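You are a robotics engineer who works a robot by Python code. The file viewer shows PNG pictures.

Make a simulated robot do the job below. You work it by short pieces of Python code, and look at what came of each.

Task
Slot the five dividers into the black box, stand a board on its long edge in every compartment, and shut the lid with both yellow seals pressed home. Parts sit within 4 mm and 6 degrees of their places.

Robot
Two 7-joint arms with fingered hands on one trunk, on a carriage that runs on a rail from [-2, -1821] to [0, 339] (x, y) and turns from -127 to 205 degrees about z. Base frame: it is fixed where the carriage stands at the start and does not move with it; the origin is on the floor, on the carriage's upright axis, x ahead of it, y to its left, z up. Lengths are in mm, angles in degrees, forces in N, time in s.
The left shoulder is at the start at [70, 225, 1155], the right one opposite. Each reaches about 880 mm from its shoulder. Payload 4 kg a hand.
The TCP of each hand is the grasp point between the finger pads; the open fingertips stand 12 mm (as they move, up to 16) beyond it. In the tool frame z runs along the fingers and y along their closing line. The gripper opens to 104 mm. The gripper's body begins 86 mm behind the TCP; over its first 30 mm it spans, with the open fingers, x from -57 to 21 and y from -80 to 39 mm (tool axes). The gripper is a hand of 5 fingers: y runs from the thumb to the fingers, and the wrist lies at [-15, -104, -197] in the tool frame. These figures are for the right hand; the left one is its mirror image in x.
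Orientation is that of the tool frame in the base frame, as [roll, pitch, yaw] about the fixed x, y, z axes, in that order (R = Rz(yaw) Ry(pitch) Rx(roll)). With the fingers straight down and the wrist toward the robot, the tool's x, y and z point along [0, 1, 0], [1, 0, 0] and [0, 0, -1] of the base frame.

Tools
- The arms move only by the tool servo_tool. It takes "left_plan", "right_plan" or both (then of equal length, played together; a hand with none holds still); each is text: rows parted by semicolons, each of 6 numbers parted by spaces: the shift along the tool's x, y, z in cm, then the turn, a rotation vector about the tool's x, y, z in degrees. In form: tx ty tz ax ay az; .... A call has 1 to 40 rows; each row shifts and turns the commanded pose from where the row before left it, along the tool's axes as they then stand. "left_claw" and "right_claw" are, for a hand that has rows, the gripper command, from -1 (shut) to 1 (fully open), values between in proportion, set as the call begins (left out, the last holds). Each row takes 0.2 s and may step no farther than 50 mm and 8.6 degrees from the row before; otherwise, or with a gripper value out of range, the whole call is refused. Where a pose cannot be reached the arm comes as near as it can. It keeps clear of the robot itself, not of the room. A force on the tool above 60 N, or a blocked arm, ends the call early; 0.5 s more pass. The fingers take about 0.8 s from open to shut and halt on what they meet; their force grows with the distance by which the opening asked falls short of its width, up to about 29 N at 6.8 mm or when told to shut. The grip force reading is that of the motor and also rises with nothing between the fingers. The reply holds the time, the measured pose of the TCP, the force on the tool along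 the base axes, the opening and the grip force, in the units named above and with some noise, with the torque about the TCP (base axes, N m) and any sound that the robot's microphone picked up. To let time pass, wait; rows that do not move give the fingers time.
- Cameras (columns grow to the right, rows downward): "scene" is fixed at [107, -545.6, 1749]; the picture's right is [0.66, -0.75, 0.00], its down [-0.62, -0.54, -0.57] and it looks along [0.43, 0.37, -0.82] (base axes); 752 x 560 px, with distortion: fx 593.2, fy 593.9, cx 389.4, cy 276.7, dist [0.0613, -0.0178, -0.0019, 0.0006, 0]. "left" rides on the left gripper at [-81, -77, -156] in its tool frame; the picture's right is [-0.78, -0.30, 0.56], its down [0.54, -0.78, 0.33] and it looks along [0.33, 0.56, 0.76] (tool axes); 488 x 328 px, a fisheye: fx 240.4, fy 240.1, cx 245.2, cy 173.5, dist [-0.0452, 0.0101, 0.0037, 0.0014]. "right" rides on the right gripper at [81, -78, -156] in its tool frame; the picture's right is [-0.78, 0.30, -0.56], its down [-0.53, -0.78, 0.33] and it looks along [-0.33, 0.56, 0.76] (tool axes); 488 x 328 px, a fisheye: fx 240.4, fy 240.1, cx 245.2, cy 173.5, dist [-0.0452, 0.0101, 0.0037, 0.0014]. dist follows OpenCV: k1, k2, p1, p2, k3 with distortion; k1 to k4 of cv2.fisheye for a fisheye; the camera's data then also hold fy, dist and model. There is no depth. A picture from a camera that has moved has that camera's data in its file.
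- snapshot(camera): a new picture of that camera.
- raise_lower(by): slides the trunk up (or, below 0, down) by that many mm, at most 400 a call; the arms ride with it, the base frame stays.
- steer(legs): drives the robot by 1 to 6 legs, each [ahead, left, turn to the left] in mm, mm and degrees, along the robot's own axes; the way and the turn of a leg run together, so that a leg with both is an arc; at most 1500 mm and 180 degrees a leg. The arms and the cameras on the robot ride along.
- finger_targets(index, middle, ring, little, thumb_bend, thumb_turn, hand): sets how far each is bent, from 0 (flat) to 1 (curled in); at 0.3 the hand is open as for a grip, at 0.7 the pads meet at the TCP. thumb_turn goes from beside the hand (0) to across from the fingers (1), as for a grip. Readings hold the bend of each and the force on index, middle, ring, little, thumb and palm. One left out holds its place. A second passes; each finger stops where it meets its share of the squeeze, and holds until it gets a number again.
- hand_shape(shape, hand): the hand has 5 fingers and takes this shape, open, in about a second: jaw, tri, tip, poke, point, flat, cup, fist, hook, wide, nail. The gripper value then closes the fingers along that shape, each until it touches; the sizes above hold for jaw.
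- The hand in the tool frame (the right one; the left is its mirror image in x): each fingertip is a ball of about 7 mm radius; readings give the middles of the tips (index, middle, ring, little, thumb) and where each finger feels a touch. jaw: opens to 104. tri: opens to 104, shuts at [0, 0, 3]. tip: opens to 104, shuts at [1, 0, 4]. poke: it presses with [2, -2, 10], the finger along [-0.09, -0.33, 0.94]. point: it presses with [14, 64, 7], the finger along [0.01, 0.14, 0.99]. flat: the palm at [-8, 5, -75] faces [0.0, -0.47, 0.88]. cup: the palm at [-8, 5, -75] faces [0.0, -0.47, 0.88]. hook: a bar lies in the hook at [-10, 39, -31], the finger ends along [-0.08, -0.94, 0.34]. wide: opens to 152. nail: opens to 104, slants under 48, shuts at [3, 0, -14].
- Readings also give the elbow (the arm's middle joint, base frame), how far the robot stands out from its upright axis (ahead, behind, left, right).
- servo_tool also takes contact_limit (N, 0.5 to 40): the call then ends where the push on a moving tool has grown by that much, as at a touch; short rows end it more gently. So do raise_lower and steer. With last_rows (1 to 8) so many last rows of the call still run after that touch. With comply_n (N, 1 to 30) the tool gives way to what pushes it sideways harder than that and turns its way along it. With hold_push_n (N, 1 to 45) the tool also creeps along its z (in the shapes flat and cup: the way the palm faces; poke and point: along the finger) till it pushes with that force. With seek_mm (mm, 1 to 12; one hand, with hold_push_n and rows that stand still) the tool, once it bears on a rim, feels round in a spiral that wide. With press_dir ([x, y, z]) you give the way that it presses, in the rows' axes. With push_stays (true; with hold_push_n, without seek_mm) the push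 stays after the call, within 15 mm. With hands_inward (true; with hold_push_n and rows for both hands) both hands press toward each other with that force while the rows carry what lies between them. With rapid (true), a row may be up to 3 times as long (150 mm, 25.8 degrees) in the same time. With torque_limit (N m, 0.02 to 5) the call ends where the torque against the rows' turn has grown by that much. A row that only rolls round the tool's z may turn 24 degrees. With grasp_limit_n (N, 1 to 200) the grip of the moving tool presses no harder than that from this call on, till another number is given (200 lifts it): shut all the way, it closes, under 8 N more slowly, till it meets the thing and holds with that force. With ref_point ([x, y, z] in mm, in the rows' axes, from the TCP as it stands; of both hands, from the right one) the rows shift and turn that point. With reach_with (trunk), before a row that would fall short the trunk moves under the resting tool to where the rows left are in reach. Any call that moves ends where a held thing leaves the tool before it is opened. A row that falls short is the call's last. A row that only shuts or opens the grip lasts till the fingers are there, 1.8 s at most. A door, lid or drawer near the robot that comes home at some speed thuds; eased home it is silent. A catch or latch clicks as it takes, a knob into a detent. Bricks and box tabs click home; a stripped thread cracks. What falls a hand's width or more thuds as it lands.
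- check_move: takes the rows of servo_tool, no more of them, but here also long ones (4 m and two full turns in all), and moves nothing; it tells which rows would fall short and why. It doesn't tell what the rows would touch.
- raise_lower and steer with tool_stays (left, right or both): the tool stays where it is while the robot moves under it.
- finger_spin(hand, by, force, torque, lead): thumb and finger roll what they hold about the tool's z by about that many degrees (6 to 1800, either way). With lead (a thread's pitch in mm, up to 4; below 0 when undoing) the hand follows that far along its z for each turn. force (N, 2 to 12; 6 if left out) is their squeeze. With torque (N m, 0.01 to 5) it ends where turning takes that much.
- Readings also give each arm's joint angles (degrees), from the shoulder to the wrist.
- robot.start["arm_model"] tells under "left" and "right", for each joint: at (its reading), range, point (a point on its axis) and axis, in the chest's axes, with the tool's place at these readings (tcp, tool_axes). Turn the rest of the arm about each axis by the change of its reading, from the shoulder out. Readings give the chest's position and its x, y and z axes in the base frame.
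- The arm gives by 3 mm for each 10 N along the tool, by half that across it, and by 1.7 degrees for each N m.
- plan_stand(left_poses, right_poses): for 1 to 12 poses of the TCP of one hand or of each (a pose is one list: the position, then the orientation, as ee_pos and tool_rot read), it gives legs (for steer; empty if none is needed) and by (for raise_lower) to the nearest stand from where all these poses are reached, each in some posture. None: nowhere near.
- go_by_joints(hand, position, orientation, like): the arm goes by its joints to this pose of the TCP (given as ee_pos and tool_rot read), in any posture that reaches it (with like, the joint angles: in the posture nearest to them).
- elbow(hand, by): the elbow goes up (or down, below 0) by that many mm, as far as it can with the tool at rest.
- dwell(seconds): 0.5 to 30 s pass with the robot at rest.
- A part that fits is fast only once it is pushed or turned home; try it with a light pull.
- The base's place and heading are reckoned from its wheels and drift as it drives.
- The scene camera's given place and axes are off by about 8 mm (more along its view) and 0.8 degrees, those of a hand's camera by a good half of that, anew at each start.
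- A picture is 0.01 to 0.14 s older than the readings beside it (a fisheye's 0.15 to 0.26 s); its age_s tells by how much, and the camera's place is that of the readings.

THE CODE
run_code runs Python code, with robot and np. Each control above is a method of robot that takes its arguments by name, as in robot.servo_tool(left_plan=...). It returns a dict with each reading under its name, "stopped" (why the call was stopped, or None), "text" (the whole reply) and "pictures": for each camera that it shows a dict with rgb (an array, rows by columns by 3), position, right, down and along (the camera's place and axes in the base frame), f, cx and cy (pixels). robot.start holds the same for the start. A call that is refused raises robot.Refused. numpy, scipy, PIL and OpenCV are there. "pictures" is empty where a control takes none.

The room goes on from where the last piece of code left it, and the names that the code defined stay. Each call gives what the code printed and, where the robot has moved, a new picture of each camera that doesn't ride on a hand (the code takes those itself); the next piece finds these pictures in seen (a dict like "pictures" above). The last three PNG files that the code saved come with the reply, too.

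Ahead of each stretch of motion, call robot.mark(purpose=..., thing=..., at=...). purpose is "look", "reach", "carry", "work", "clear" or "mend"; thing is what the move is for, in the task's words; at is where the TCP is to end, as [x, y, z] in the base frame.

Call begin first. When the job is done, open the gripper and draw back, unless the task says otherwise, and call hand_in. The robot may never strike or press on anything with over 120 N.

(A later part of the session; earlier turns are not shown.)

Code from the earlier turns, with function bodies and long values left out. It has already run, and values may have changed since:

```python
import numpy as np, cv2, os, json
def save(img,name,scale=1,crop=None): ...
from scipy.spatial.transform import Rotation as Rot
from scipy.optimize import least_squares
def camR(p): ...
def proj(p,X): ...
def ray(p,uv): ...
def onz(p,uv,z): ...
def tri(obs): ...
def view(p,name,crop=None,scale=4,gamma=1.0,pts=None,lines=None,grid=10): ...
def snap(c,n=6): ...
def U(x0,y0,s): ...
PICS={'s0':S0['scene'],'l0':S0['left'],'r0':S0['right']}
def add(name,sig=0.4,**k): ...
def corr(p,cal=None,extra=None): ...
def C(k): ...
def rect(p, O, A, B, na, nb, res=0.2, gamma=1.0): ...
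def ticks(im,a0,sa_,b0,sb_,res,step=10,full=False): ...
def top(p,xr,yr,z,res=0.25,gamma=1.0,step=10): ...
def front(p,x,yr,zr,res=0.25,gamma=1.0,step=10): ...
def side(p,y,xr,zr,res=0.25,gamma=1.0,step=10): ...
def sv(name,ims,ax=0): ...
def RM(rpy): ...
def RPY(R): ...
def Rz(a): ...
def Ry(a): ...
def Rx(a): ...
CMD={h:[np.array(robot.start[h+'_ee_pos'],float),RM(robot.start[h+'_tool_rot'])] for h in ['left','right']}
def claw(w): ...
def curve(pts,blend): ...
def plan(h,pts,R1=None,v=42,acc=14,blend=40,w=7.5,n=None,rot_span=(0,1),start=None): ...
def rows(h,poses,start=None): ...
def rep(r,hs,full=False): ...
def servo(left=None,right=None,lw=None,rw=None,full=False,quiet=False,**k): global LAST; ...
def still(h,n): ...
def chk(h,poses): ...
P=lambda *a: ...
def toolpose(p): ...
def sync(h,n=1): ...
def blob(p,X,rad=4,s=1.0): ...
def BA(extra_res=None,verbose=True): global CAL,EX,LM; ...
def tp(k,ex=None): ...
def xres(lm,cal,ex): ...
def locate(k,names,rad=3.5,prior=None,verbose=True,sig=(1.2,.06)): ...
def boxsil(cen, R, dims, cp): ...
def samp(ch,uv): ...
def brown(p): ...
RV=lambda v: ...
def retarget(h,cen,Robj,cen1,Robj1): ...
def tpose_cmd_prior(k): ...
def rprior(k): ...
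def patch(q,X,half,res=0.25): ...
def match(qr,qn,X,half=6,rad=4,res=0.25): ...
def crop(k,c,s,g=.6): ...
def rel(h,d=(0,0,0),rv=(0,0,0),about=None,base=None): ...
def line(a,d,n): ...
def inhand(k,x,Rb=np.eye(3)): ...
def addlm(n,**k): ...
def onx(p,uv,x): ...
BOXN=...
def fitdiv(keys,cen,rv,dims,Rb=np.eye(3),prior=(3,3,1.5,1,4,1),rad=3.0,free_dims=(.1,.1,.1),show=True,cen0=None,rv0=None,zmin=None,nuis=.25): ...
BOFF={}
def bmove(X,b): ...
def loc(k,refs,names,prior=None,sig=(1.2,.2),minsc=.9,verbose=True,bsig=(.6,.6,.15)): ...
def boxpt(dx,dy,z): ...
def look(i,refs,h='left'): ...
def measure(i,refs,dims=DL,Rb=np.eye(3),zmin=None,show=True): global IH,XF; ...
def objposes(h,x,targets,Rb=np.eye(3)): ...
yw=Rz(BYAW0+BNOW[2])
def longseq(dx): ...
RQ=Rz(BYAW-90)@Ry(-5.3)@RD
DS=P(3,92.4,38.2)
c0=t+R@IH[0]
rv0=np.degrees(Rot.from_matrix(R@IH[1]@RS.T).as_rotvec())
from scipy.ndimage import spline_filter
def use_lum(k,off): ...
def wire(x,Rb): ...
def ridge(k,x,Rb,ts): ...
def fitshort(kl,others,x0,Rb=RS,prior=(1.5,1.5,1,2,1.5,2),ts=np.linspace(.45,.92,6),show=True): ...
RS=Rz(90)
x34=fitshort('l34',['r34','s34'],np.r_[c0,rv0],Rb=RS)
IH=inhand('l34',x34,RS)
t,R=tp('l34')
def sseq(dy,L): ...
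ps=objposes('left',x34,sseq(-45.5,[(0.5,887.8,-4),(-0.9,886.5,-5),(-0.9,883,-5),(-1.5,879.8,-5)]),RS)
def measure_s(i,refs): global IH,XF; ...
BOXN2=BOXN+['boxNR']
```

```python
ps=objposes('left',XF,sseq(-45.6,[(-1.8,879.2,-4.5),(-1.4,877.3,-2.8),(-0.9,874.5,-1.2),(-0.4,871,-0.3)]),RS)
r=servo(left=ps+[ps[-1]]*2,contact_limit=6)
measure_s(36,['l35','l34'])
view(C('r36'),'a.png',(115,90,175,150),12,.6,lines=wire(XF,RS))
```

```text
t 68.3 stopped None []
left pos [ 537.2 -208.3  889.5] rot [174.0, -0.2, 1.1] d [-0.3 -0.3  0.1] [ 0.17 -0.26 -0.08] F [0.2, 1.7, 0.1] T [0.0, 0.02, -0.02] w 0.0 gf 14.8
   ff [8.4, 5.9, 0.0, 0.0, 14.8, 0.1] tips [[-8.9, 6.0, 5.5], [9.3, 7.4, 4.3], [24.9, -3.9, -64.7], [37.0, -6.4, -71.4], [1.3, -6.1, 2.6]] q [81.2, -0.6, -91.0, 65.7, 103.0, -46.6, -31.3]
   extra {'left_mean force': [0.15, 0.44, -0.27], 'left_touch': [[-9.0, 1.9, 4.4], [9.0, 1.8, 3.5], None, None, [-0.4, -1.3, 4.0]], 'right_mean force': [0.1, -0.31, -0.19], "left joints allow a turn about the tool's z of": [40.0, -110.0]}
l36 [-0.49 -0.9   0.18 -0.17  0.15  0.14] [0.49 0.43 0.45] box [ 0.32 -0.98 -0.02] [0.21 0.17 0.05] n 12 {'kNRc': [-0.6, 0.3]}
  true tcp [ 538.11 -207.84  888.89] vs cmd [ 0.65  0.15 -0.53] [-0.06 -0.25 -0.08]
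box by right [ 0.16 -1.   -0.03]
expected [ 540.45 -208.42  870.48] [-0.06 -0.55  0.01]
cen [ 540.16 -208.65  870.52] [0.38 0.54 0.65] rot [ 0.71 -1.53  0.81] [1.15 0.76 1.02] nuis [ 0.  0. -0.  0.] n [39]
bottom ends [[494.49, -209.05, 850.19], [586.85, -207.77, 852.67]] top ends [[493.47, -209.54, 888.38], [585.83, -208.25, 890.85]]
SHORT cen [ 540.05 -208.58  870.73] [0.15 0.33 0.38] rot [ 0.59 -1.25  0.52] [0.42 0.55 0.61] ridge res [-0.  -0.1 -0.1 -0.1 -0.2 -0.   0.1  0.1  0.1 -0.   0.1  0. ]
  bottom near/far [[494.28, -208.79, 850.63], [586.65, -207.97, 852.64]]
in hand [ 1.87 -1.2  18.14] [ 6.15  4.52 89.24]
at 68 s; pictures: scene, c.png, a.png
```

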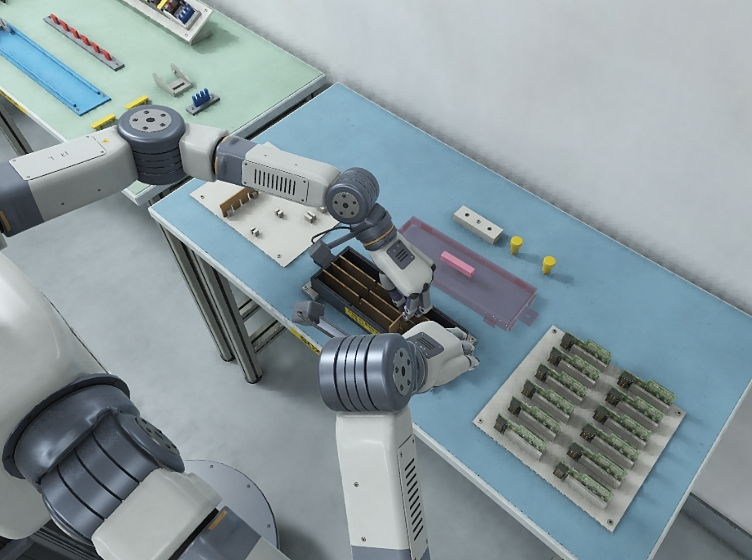

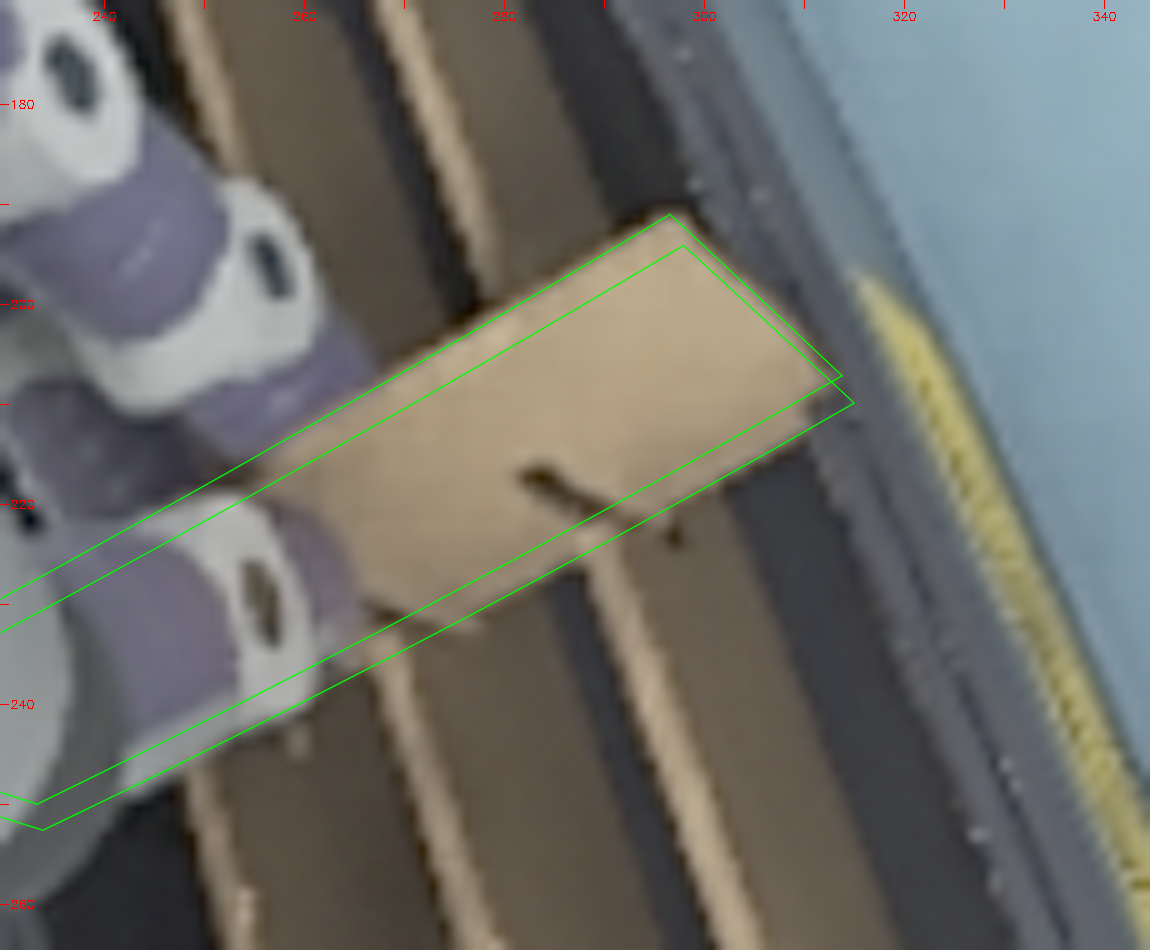

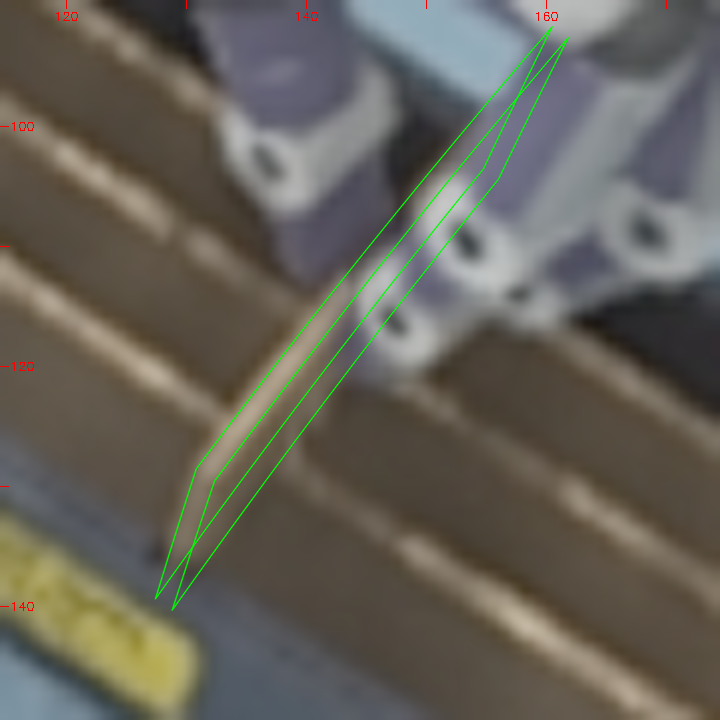

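```python
ps=objposes('left',XF,sseq(-45.6,[(0,866,-0.5),(0,861,0),(0,856,0),(0,854.8,0)]),RS)
r=servo(left=ps,contact_limit=5)
if not r['stopped']:
    robot.mark(purpose='clear',thing='first short divider',at=[540,-208,900])
    r=servo(left=still('left',1),lw=9)
PICS['l37']=snap('left',3); loc('l37',['l36','l34'],BOXN2); PICS['r37']=snap('right',3); loc('r37',['r0'],BOXN,verbose=False)
view(C('l37'),'c.png',(220,150,360,275),8,.6)
view(C('r37'),'a.png',(115,90,175,150),12,.6)
```

```text
t 69.3 stopped None []
left pos [ 537.8 -206.4  874.9] rot [173.3, 1.3, 0.7] d [-0.8  1.2  1.9] [0.1  0.22 0.03] F [1.2, -1.3, 2.2] T [0.0, -0.02, 0.04] w 0.0 gf 15.0
   ff [8.7, 6.7, 0.1, 0.0, 17.3, 0.1] tips [[-8.9, 6.0, 5.5], [9.3, 7.4, 4.3], [24.9, -3.9, -64.7], [37.0, -6.4, -71.4], [1.3, -6.1, 2.6]] q [78.8, -0.8, -90.1, 63.8, 104.0, -47.0, -34.2]
   extra {'left_touch': [[-8.5, 2.0, 3.9], [8.4, 2.3, 3.7], None, None, [0.1, -2.4, 4.1]], "left joints allow a turn about the tool's z of": [40.0, -20.0]}
t 70.8 stopped None []
left pos [ 536.4 -208.6  875.1] rot [173.3, 1.3, 0.6] d [-2.2 -1.   2.1] [ 0.1   0.22 -0.07] F [-0.2, 0.0, 4.3] T [0.05, -0.02, -0.02] w 12.6 gf 0.1
   ff [0.0, 0.0, 0.0, 0.0, 4.3, 0.0] tips [[-8.3, 12.3, 4.3], [9.5, 11.9, 3.9], [23.9, -5.7, -57.7], [36.6, -8.1, -62.8], [0.2, -12.7, 2.3]] q [78.8, -0.9, -90.1, 63.7, 104.0, -47.0, -34.3]
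   extra {'left_mean force': [0.92, -0.5, 2.96], 'left_touch': [None, None, None, None, [2.3, -15.1, 10.8]], 'right_mean force': [0.03, -0.03, -0.05], "left joints allow a turn about the tool's z of": [40.0, -20.0]}
l37 [-1.55 -0.58  1.3   0.07 -0.02  0.12] [0.63 0.59 0.79] box [ 0.43 -1.06 -0.04] [0.33 0.29 0.12] n 10 {'bcNL': [0.3, 0.5], 'labR': [0.5, 1.5]}
  true tcp [ 536.7  -206.66  875.01] vs cmd [-1.89  0.95  2.03] [0.06 0.2  0.02]
at 71 s; pictures: scene, c.png, a.png
```

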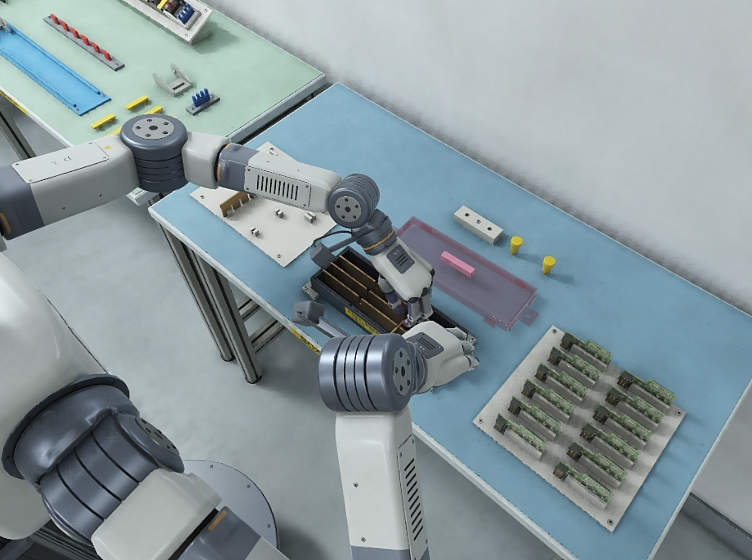

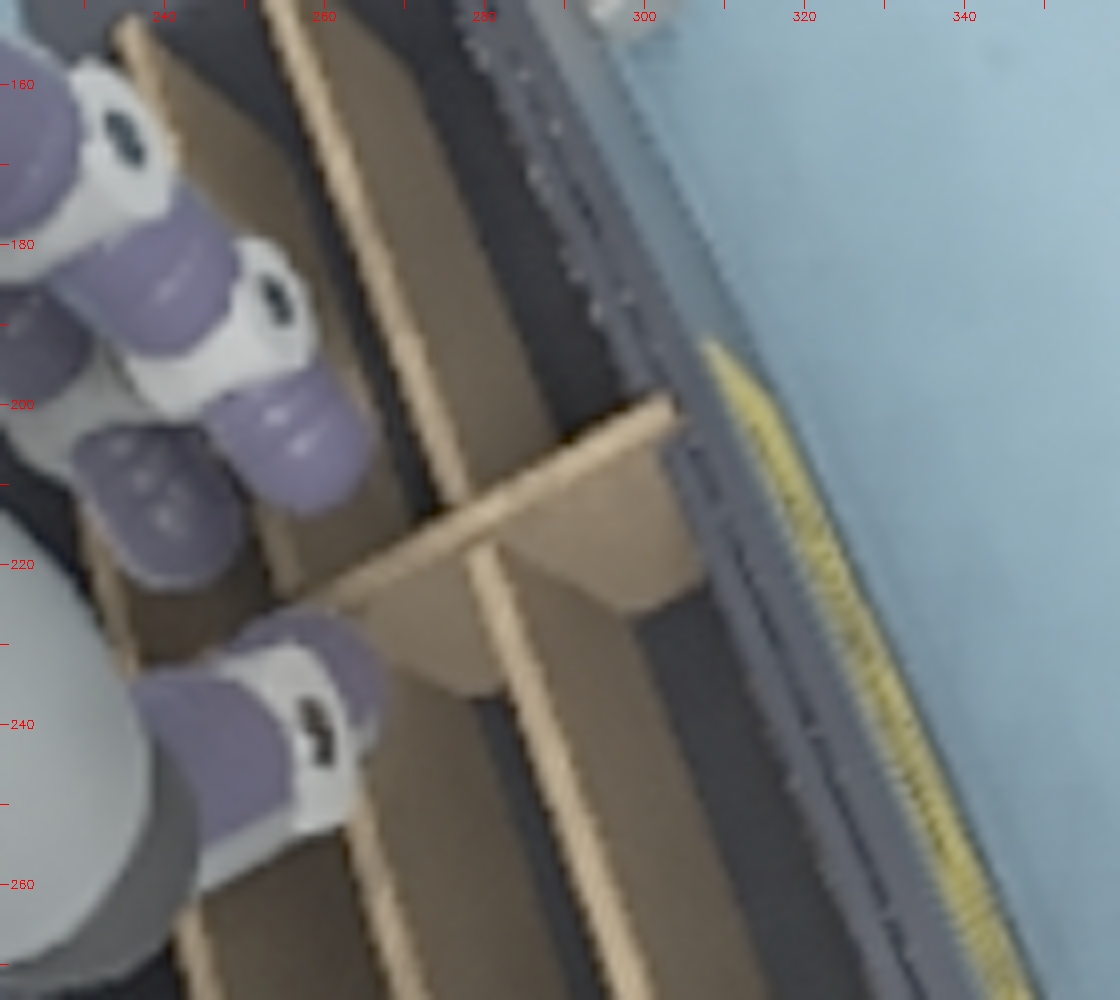

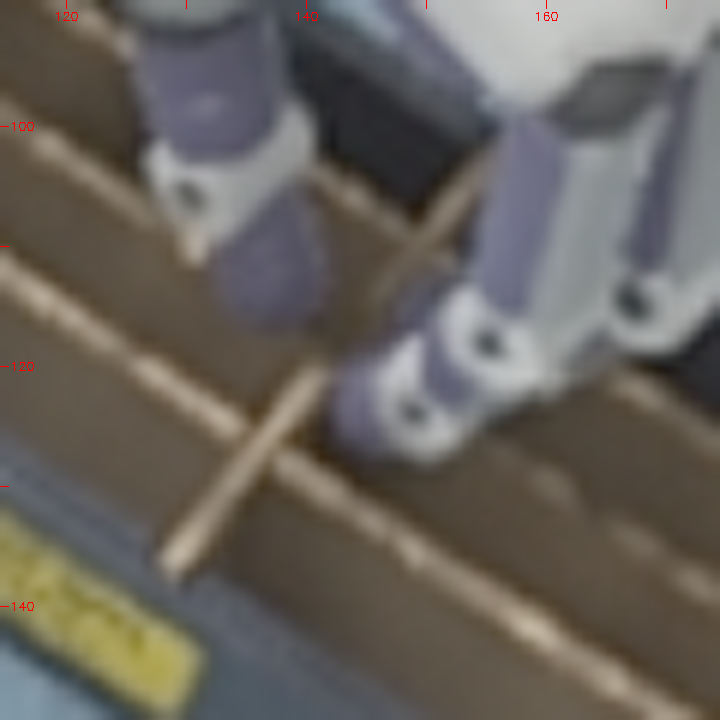

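```python
robot.mark(purpose='reach',thing='second short divider',at=[541,244,859])
p0=CMD['left'][0]
ps=plan('left',[P(p0[0],p0[1],908),P(541.8,243.6,908),P(541.8,243.6,859)],RQ,v=42,acc=10,blend=[22,22],rot_span=(.07,.85))
r=servo(left=ps,lw=15)
if max(r['left_finger forces'])<2:
    r=servo(left=still('left',2),lw=0,grasp_limit_n=15)
PICS['l38']=snap('left'); PICS['s38']=snap('scene')
loc('l38',['l33'],['dNR','dcNR','kNL','earL','kFL','boxNL','boxFL','kNR'],sig=(1.5,.1),minsc=.8)
x38=fitdiv(['l38','s38'],P(541.4,243.9,842.6),P(0,0,.12),DS,Rb=RS,prior=(1,2,.4,4,.3,2)); IH=inhand('l38',x38,RS)
view(PICS['s38'],'b.png',(290,220,480,370),6,.7)
```

```text
t 74.5 stopped None []
left pos [542.8 243.7 862.8] rot [174.8, 0.1, 0.1] d [1.  0.1 3.8] [ 0.1   0.1  -0.02] F [0.1, -0.6, -0.9] T [-0.02, 0.02, 0.0] w 16.8 gf 0.1
   ff [0.1, 0.0, 0.0, 0.0, 0.1, 0.1] tips [[-8.4, 15.5, 4.3], [8.8, 14.8, 3.2], [25.7, -6.6, -56.0], [36.4, -8.4, -62.3], [0.1, -15.8, 2.3]] q [72.4, 56.0, -82.0, 83.9, 121.5, -65.9, -73.8]
   extra {"left joints allow a turn about the tool's z of": [120.0, -210.0]}
t 76.5 stopped None []
left pos [542.7 243.4 863. ] rot [174.9, 0.0, -0.1] d [ 0.9 -0.2  4. ] [ 0.2   0.   -0.22] F [0.6, -0.6, 0.7] T [0.0, -0.03, -0.02] w 1.0 gf 14.5
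   ff [5.8, 7.2, 0.0, 0.1, 12.7, 0.1] tips [[-7.5, 5.9, 2.8], [9.0, 5.0, 4.2], [24.3, -5.5, -63.6], [36.9, -6.7, -67.8], [-0.4, -6.7, 0.6]] q [72.4, 56.0, -82.0, 84.0, 121.5, -65.9, -73.7]
   extra {'left_mean force': [-0.07, -0.36, 0.19], 'left_touch': [[-7.6, 0.8, 3.3], [9.2, 0.9, 2.6], None, None, [0.2, -1.8, 2.2]], 'right_mean force': [0.24, 0.1, 0.15], "left joints allow a turn about the tool's z of": [120.0, -210.0]}
l38 [-1.02  0.01 -0.42  0.03 -0.01 -0.04] [0.55 0.82 0.77] box [ 0.11 -1.    0.02] [0.4  0.48 0.13] n 6 {}
  true tcp [541.58 244.12 861.65] vs cmd [-0.22  0.52  2.65] [ 0.16  0.03 -0.3 ]
cen [541.97 244.41 842.68] [0.29 0.49 0.36] rot [-1.52  0.07  0.68] [0.91 0.27 0.77] nuis [-0.  -0.1  0.  -0.   0.1 -0.1  0.   0. ] n [45, 27]
bottom ends [[495.76, 243.36, 823.64], [588.15, 244.45, 823.52]] top ends [[495.8, 244.38, 861.83], [588.19, 245.47, 861.71]]
in hand [ 0.4  -1.99 18.87] [ 2.85  2.84 90.83]
at 76 s; pictures: scene, fit.png, b.png
```

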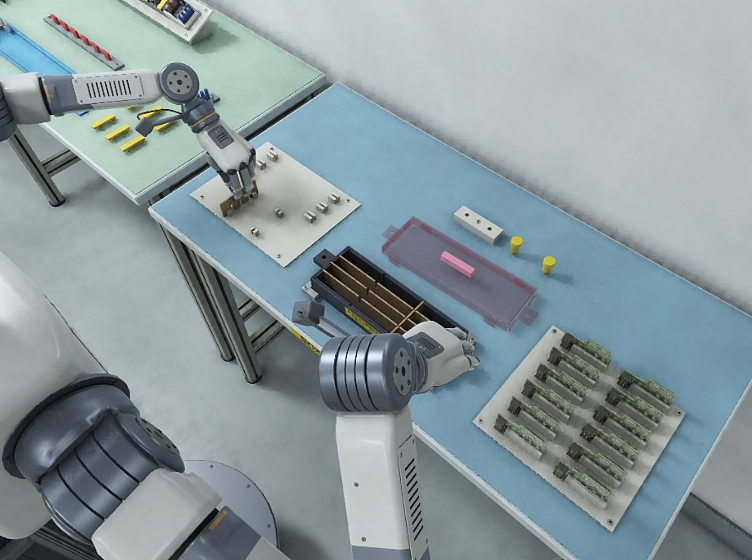

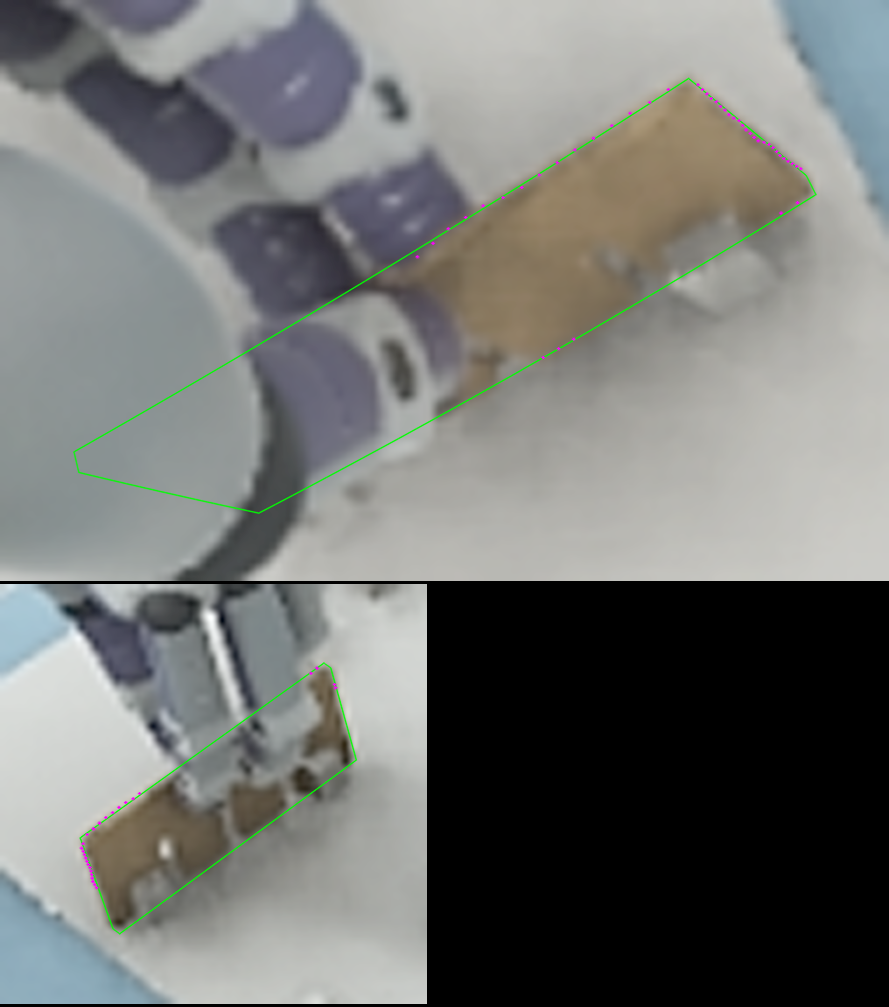

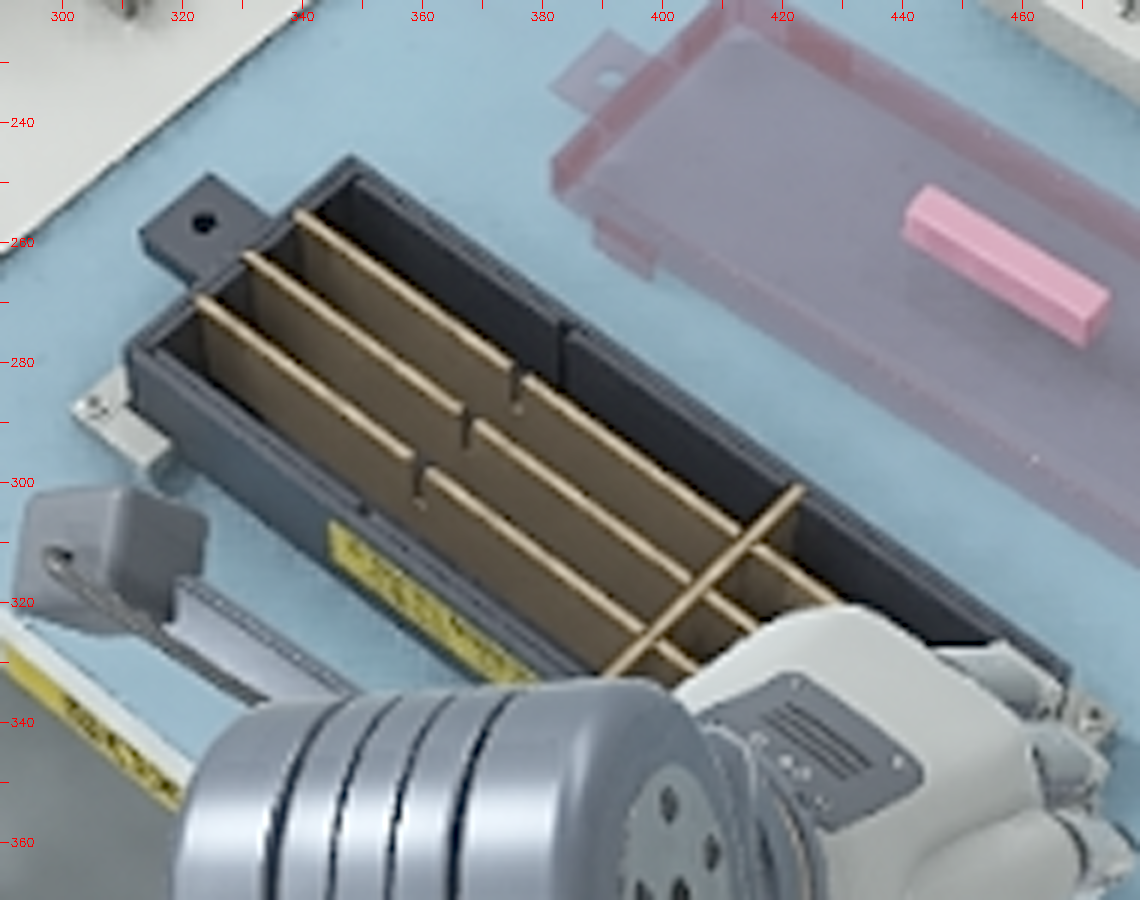

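```python
robot.mark(purpose='carry',thing='second short divider',at=[539,-117,875])
t,R=tp('l38'); CMD['left']=[t,R]
x_=x38.copy(); x_[3]=0.5; x_[5]=0.2
p1,R1=retarget('left',x_[:3],RV(x_[3:6]),boxpt(-2.0,45.5,889.5),yw@Ry(-5))
ps=plan('left',[P(t[0],t[1],918),P(p1[0],p1[1],918),p1],R1,v=38,acc=9,blend=[22,8],rot_span=(.1,.9))
servo(left=ps+[ps[-1]]*2)
PICS['l39']=snap('left'); view(PICS['l39'],'a.png',(130,20,420,300),4,0.6)
BNOW=P(0.2,-1.0,-0.03)
measure_s(39,['l34','l36'])
print(boxpt(-46.65,45.5,861),boxpt(46.65,45.5,861))
view(C('r39'),'b.png',(80,55,140,120),12,.6,lines=wire(XF,RS))
```

```text
t 80.5 stopped None []
left pos [ 537.6 -120.3  908.4] rot [174.1, -5.0, -0.1] d [ 1.7 -2.7  0. ] [-0.29  0.04  0.17] F [0.1, 0.5, 0.3] T [-0.01, 0.03, 0.0] w 0.5 gf 15.0
   ff [5.8, 6.8, 0.0, 0.1, 12.7, 0.0] tips [[-7.5, 5.9, 2.8], [9.0, 5.0, 4.2], [25.3, -3.9, -66.1], [37.2, -6.1, -70.0], [-0.4, -6.7, 0.6]] q [83.6, 15.1, -91.0, 83.5, 99.4, -45.9, -30.1]
   extra {'left_mean force': [0.07, 0.33, 0.19], 'left_touch': [[-7.7, 1.1, 2.8], [9.5, -0.6, 3.2], None, None, [-0.9, -1.9, 3.5]], 'right_mean force': [0.28, -0.01, -0.13], "left joints allow a turn about the tool's z of": [90.0, -180.0]}
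l39 [-0.38 -0.89 -0.1   0.04 -0.03 -0.17] [0.78 0.85 0.89] box [ 0.12 -0.86 -0.04] [0.26 0.26 0.06] n 9 {'bFL': [0.8, -0.4], 'bcNL': [-0.6, 0.2], 'earR': [-0.4, 0.3], 'kNRe': [0.4, -0.0]}
  true tcp [ 537.21 -119.88  907.79] vs cmd [ 1.3  -2.3  -0.57] [-0.14 -0.01 -0.03]
box by right [ 0.03 -0.99 -0.01]
expected [ 539.28 -119.8   888.93] [-2.18 -5.    0.45]
cen [ 539.61 -119.82  889.03] [0.37 0.58 0.65] rot [-0.96 -5.07  2.08] [0.8  0.64 0.9 ] nuis [ 0. -0.  0. -0.] n [50]
bottom ends [[495.31, -121.82, 865.93], [587.29, -118.41, 874.07]] top ends [[491.93, -121.24, 903.98], [583.9, -117.83, 912.12]]
SHORT cen [ 539.68 -120.04  888.76] [0.15 0.33 0.36] rot [-0.96 -5.1   1.95] [0.42 0.54 0.61] ridge res [-0.1 -0.1 -0.   0.  -0.   0.1  0.   0.1  0.1  0.2  0.2  0.1]
  bottom near/far [[495.39, -121.93, 865.65], [587.37, -118.72, 873.84]]
in hand [ 0.78 -1.77 19.09] [ 4.    3.73 92.24]
[ 493.32858635 -117.57333375  861.        ] [ 586.62847124 -117.42677851  861.        ]
at 80 s; pictures: scene, a.png, c.png, b.png
```

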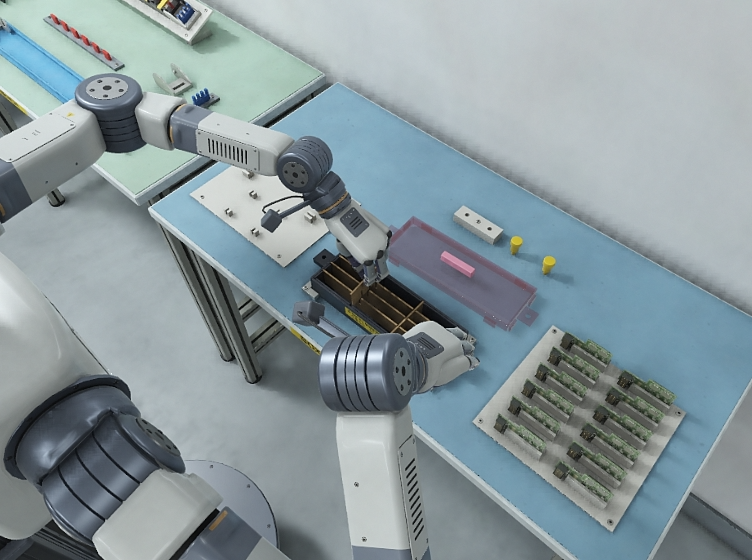

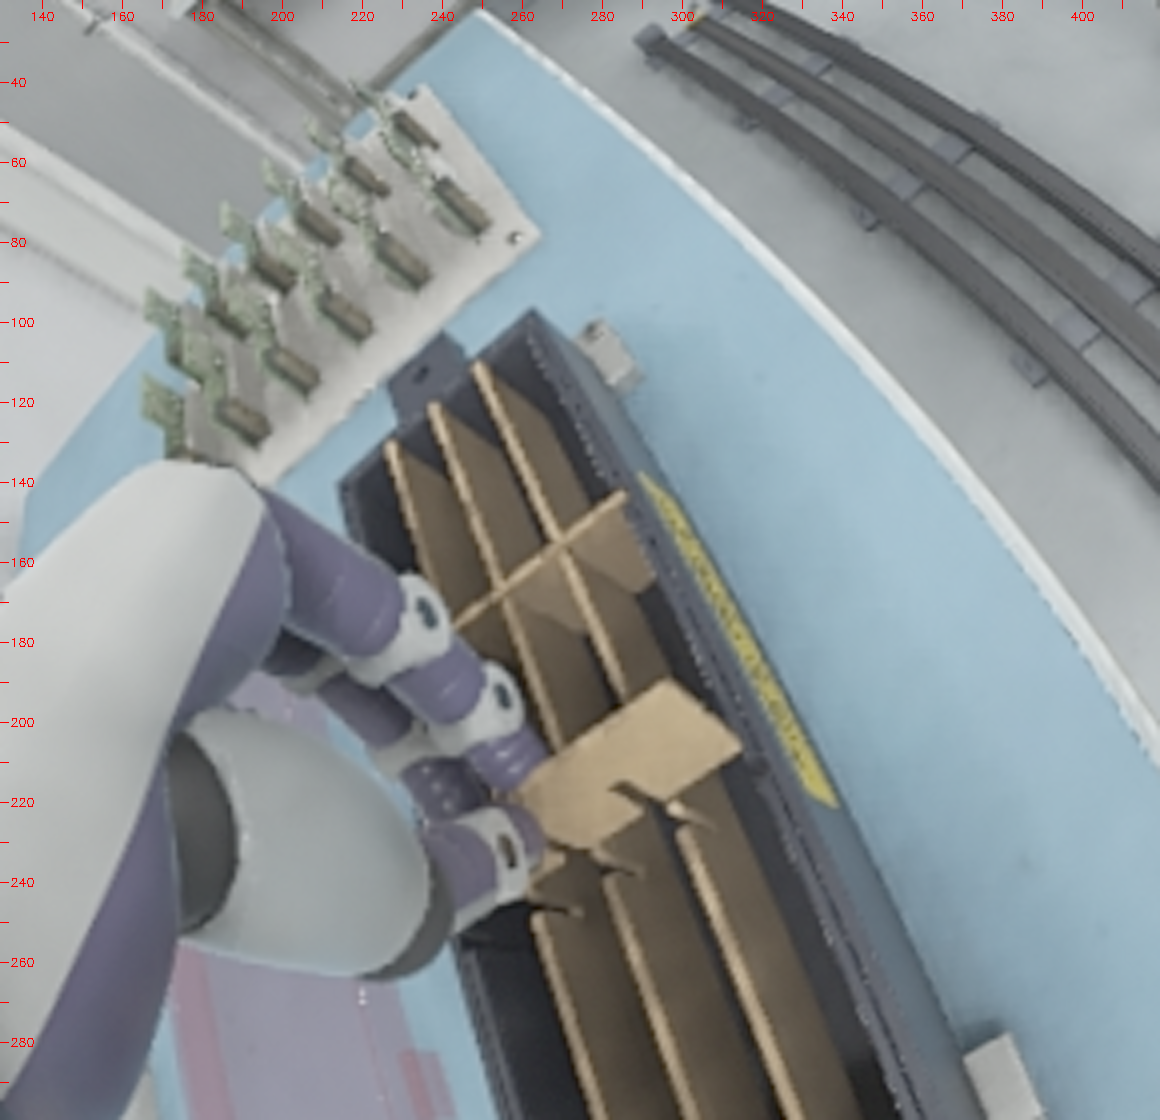

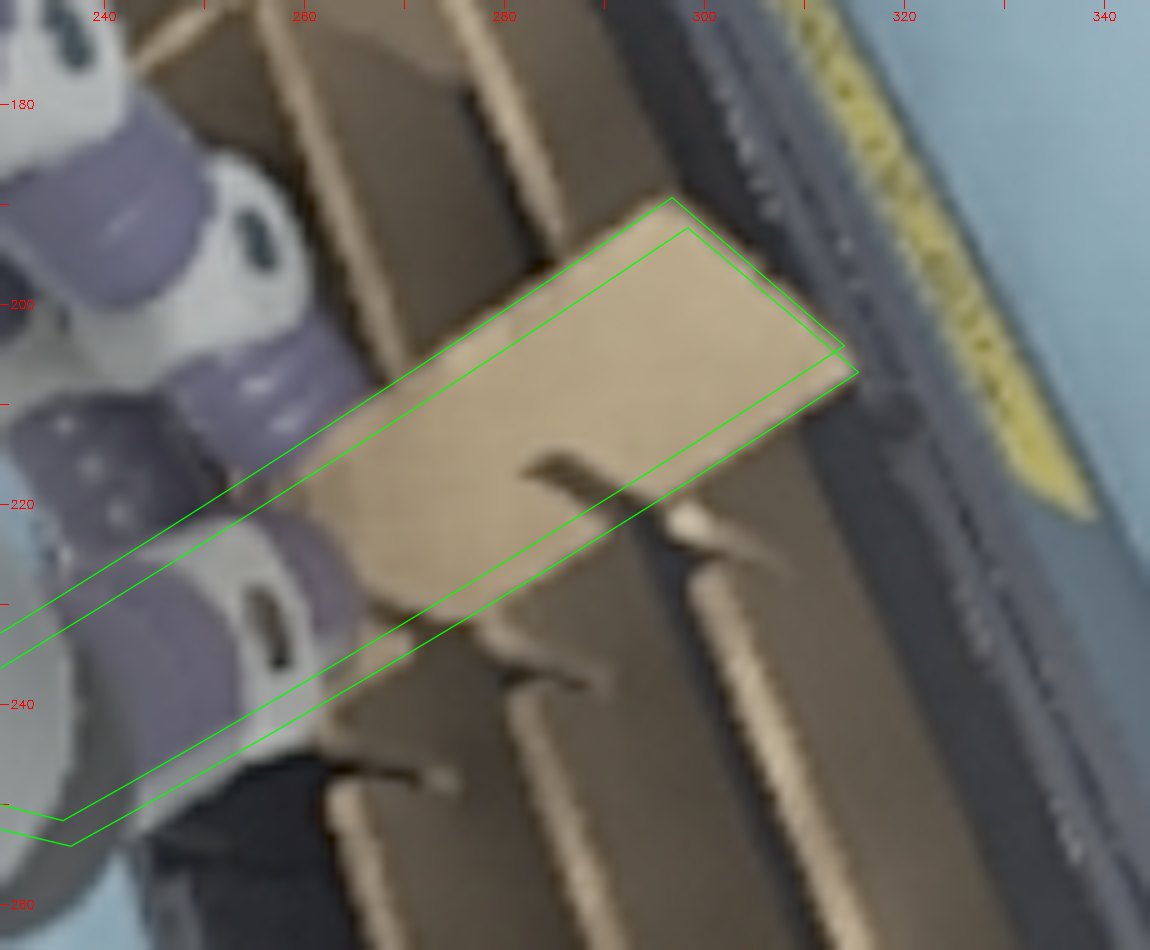

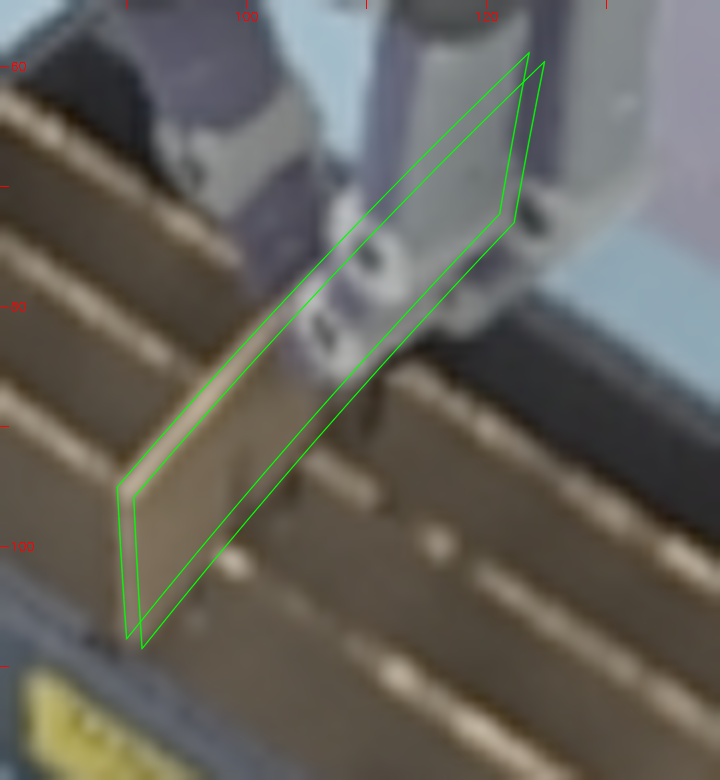

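```python
BOFF['l39']=BNOW.copy()
ps=objposes('left',XF,sseq(45.5,[(-0.6,888.3,-5),(-0.8,886.5,-5),(-0.8,883,-5),(-1.3,879.8,-5)]),RS)
r=servo(left=ps+[ps[-1]]*2)
measure_s(40,['l39'])
```

```text
t 81.7 stopped None []
left pos [ 537.7 -117.4  898.2] rot [175.3, -4.6, -1.8] d [ 1.4  0.2 -0.6] [0.01 0.32 0.42] F [-0.4, -0.4, -0.4] T [0.01, -0.03, 0.02] w 0.3 gf 15.3
   ff [6.0, 6.8, 0.1, 0.0, 12.8, 0.0] tips [[-7.5, 5.9, 2.8], [9.0, 5.0, 4.2], [25.3, -3.9, -66.1], [37.2, -6.1, -70.0], [-0.4, -6.7, 0.6]] q [82.7, 14.7, -90.8, 82.2, 100.3, -47.3, -32.8]
   extra {'left_mean force': [0.33, -0.19, -0.38], 'left_touch': [[-7.3, 1.0, 3.0], [8.9, -0.1, 3.4], None, None, [-0.1, -1.9, 3.4]], 'right_mean force': [-0.26, -0.28, 0.15], "left joints allow a turn about the tool's z of": [90.0, -180.0]}
l40 [-0.8  -0.36  1.1   0.12  0.05 -0.1 ] [0.52 0.39 0.53] box [ 0.05 -0.77 -0.03] [0.17 0.17 0.04] n 13 {'earRc': [-0.4, -0.1], 'bcNL': [0.1, 0.4], 'labR': [0.6, 0.8], 'kNRc': [0.7, -0.3], 'kNRe': [-0.4, 0.0]}
  true tcp [ 536.98 -116.57  898.05] vs cmd [ 0.73  1.04 -0.78] [0.01 0.3  0.26]
box by right [ 0.1  -0.95 -0.01]
expected [ 539.31 -116.45  879.01] [ 0.02 -4.7   0.35]
cen [ 539.65 -115.9   878.9 ] [0.36 0.55 0.65] rot [ 0.21 -5.29  1.6 ] [0.83 0.62 0.83] nuis [-0. -0.  0. -0.] n [50]
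bottom ends [[495.42, -117.08, 855.62], [587.39, -114.52, 864.14]] top ends [[491.91, -117.27, 893.66], [583.87, -114.71, 902.18]]
SHORT cen [ 539.49 -115.88  879.22] [0.15 0.33 0.36] rot [ 0.16 -4.99  1.06] [0.43 0.54 0.62] ridge res [-0.1 -0.1 -0.1 -0.1 -0.1 -0.1  0.1  0.   0.1  0.1 -0.   0. ]
  bottom near/far [[495.13, -116.66, 856.18], [587.16, -114.96, 864.22]]
in hand [ 0.95 -2.33 18.84] [ 4.39  3.61 92.93]
at 82 s; pictures: scene, c.png
```

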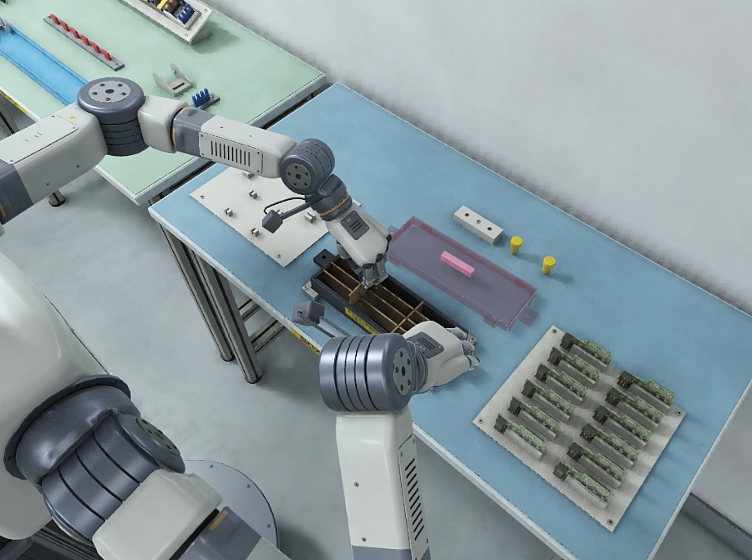

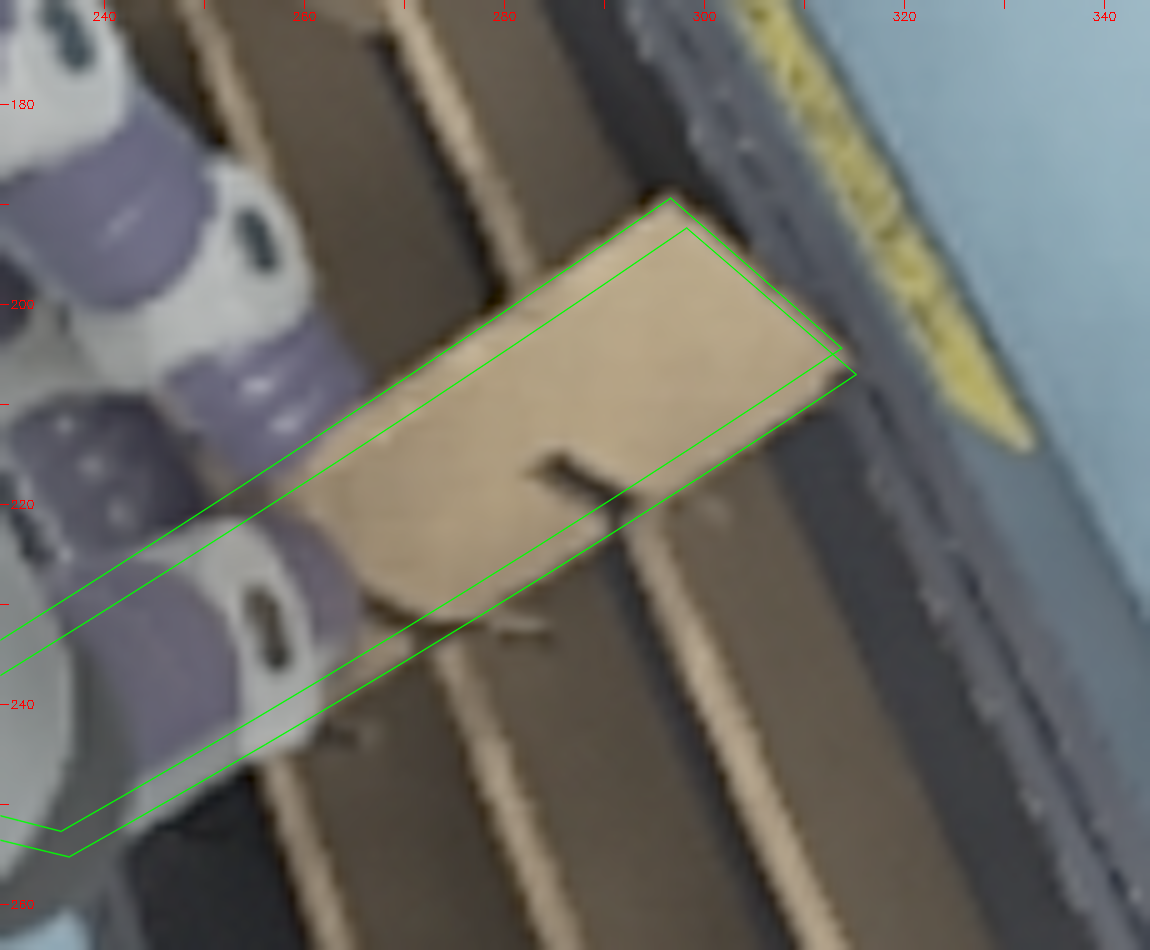

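```python
ps=objposes('left',XF,sseq(45.6,[(-1.7,879.3,-4.8),(-1.8,879.0,-4.5),(-1.4,877.3,-2.8),(-0.9,874.5,-1.2),(-0.4,871,-0.3)]),RS)
r=servo(left=ps+[ps[-1]]*2,contact_limit=6)
measure_s(41,['l40','l39'])
```

```text
t 83.6 stopped None []
left pos [ 537.8 -119.3  891. ] rot [175.3, -0.1, -2.9] d [-0.8 -1.3  1. ] [ 0.34 -0.17  0.02] F [0.2, 0.3, 0.1] T [0.02, -0.03, 0.0] w 0.3 gf 15.1
   ff [5.8, 7.0, 0.1, 0.0, 13.0, 0.0] tips [[-7.5, 5.9, 2.8], [9.0, 5.0, 4.2], [25.3, -3.9, -66.1], [37.2, -6.1, -70.0], [-0.4, -6.7, 0.6]] q [80.6, 12.7, -88.7, 76.8, 105.3, -51.6, -37.7]
   extra {'left_mean force': [0.19, 0.3, 0.16], 'left_touch': [[-8.2, 0.8, 2.8], [9.4, -0.5, 2.3], None, None, [0.4, -2.0, 2.9]], 'right_mean force': [0.21, 0.08, 0.18], "left joints allow a turn about the tool's z of": [70.0, -180.0]}
l41 [-0.55 -0.68 -0.78 -0.07 -0.05 -0.08] [0.5  0.45 0.61] box [ 0.57 -0.89 -0.13] [0.16 0.18 0.04] n 13 {'bNL': [0.1, -0.4], 'bcNL': [0.5, -0.5]}
  true tcp [ 538.   -118.3   890.85] vs cmd [-0.62 -0.28  0.88] [ 0.11 -0.31 -0.05]
box by right [ 0.06 -0.96 -0.01]
expected [ 539.07 -117.65  871.88] [ 0.11 -0.61  0.04]
cen [ 539.53 -117.23  871.82] [0.33 0.53 0.66] rot [ 0.57 -1.65  0.93] [0.97 0.66 0.85] nuis [-0. -0.  0. -0.] n [45]
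bottom ends [[493.91, -117.78, 851.39], [586.26, -116.3, 854.06]] top ends [[492.81, -118.17, 889.58], [585.16, -116.69, 892.25]]
SHORT cen [ 539.42 -117.22  872.07] [0.14 0.33 0.37] rot [ 0.49 -1.3   0.45] [0.43 0.54 0.62] ridge res [-0.1  0.  -0.1 -0.  -0.1 -0.1  0.1  0.1  0.1 -0.3  0.1 -0. ]
  bottom near/far [[493.66, -117.41, 851.92], [586.04, -116.7, 854.02]]
in hand [ 1.28 -2.76 18.62] [ 5.26  3.38 93.3 ]
at 84 s; pictures: scene, c.png
```

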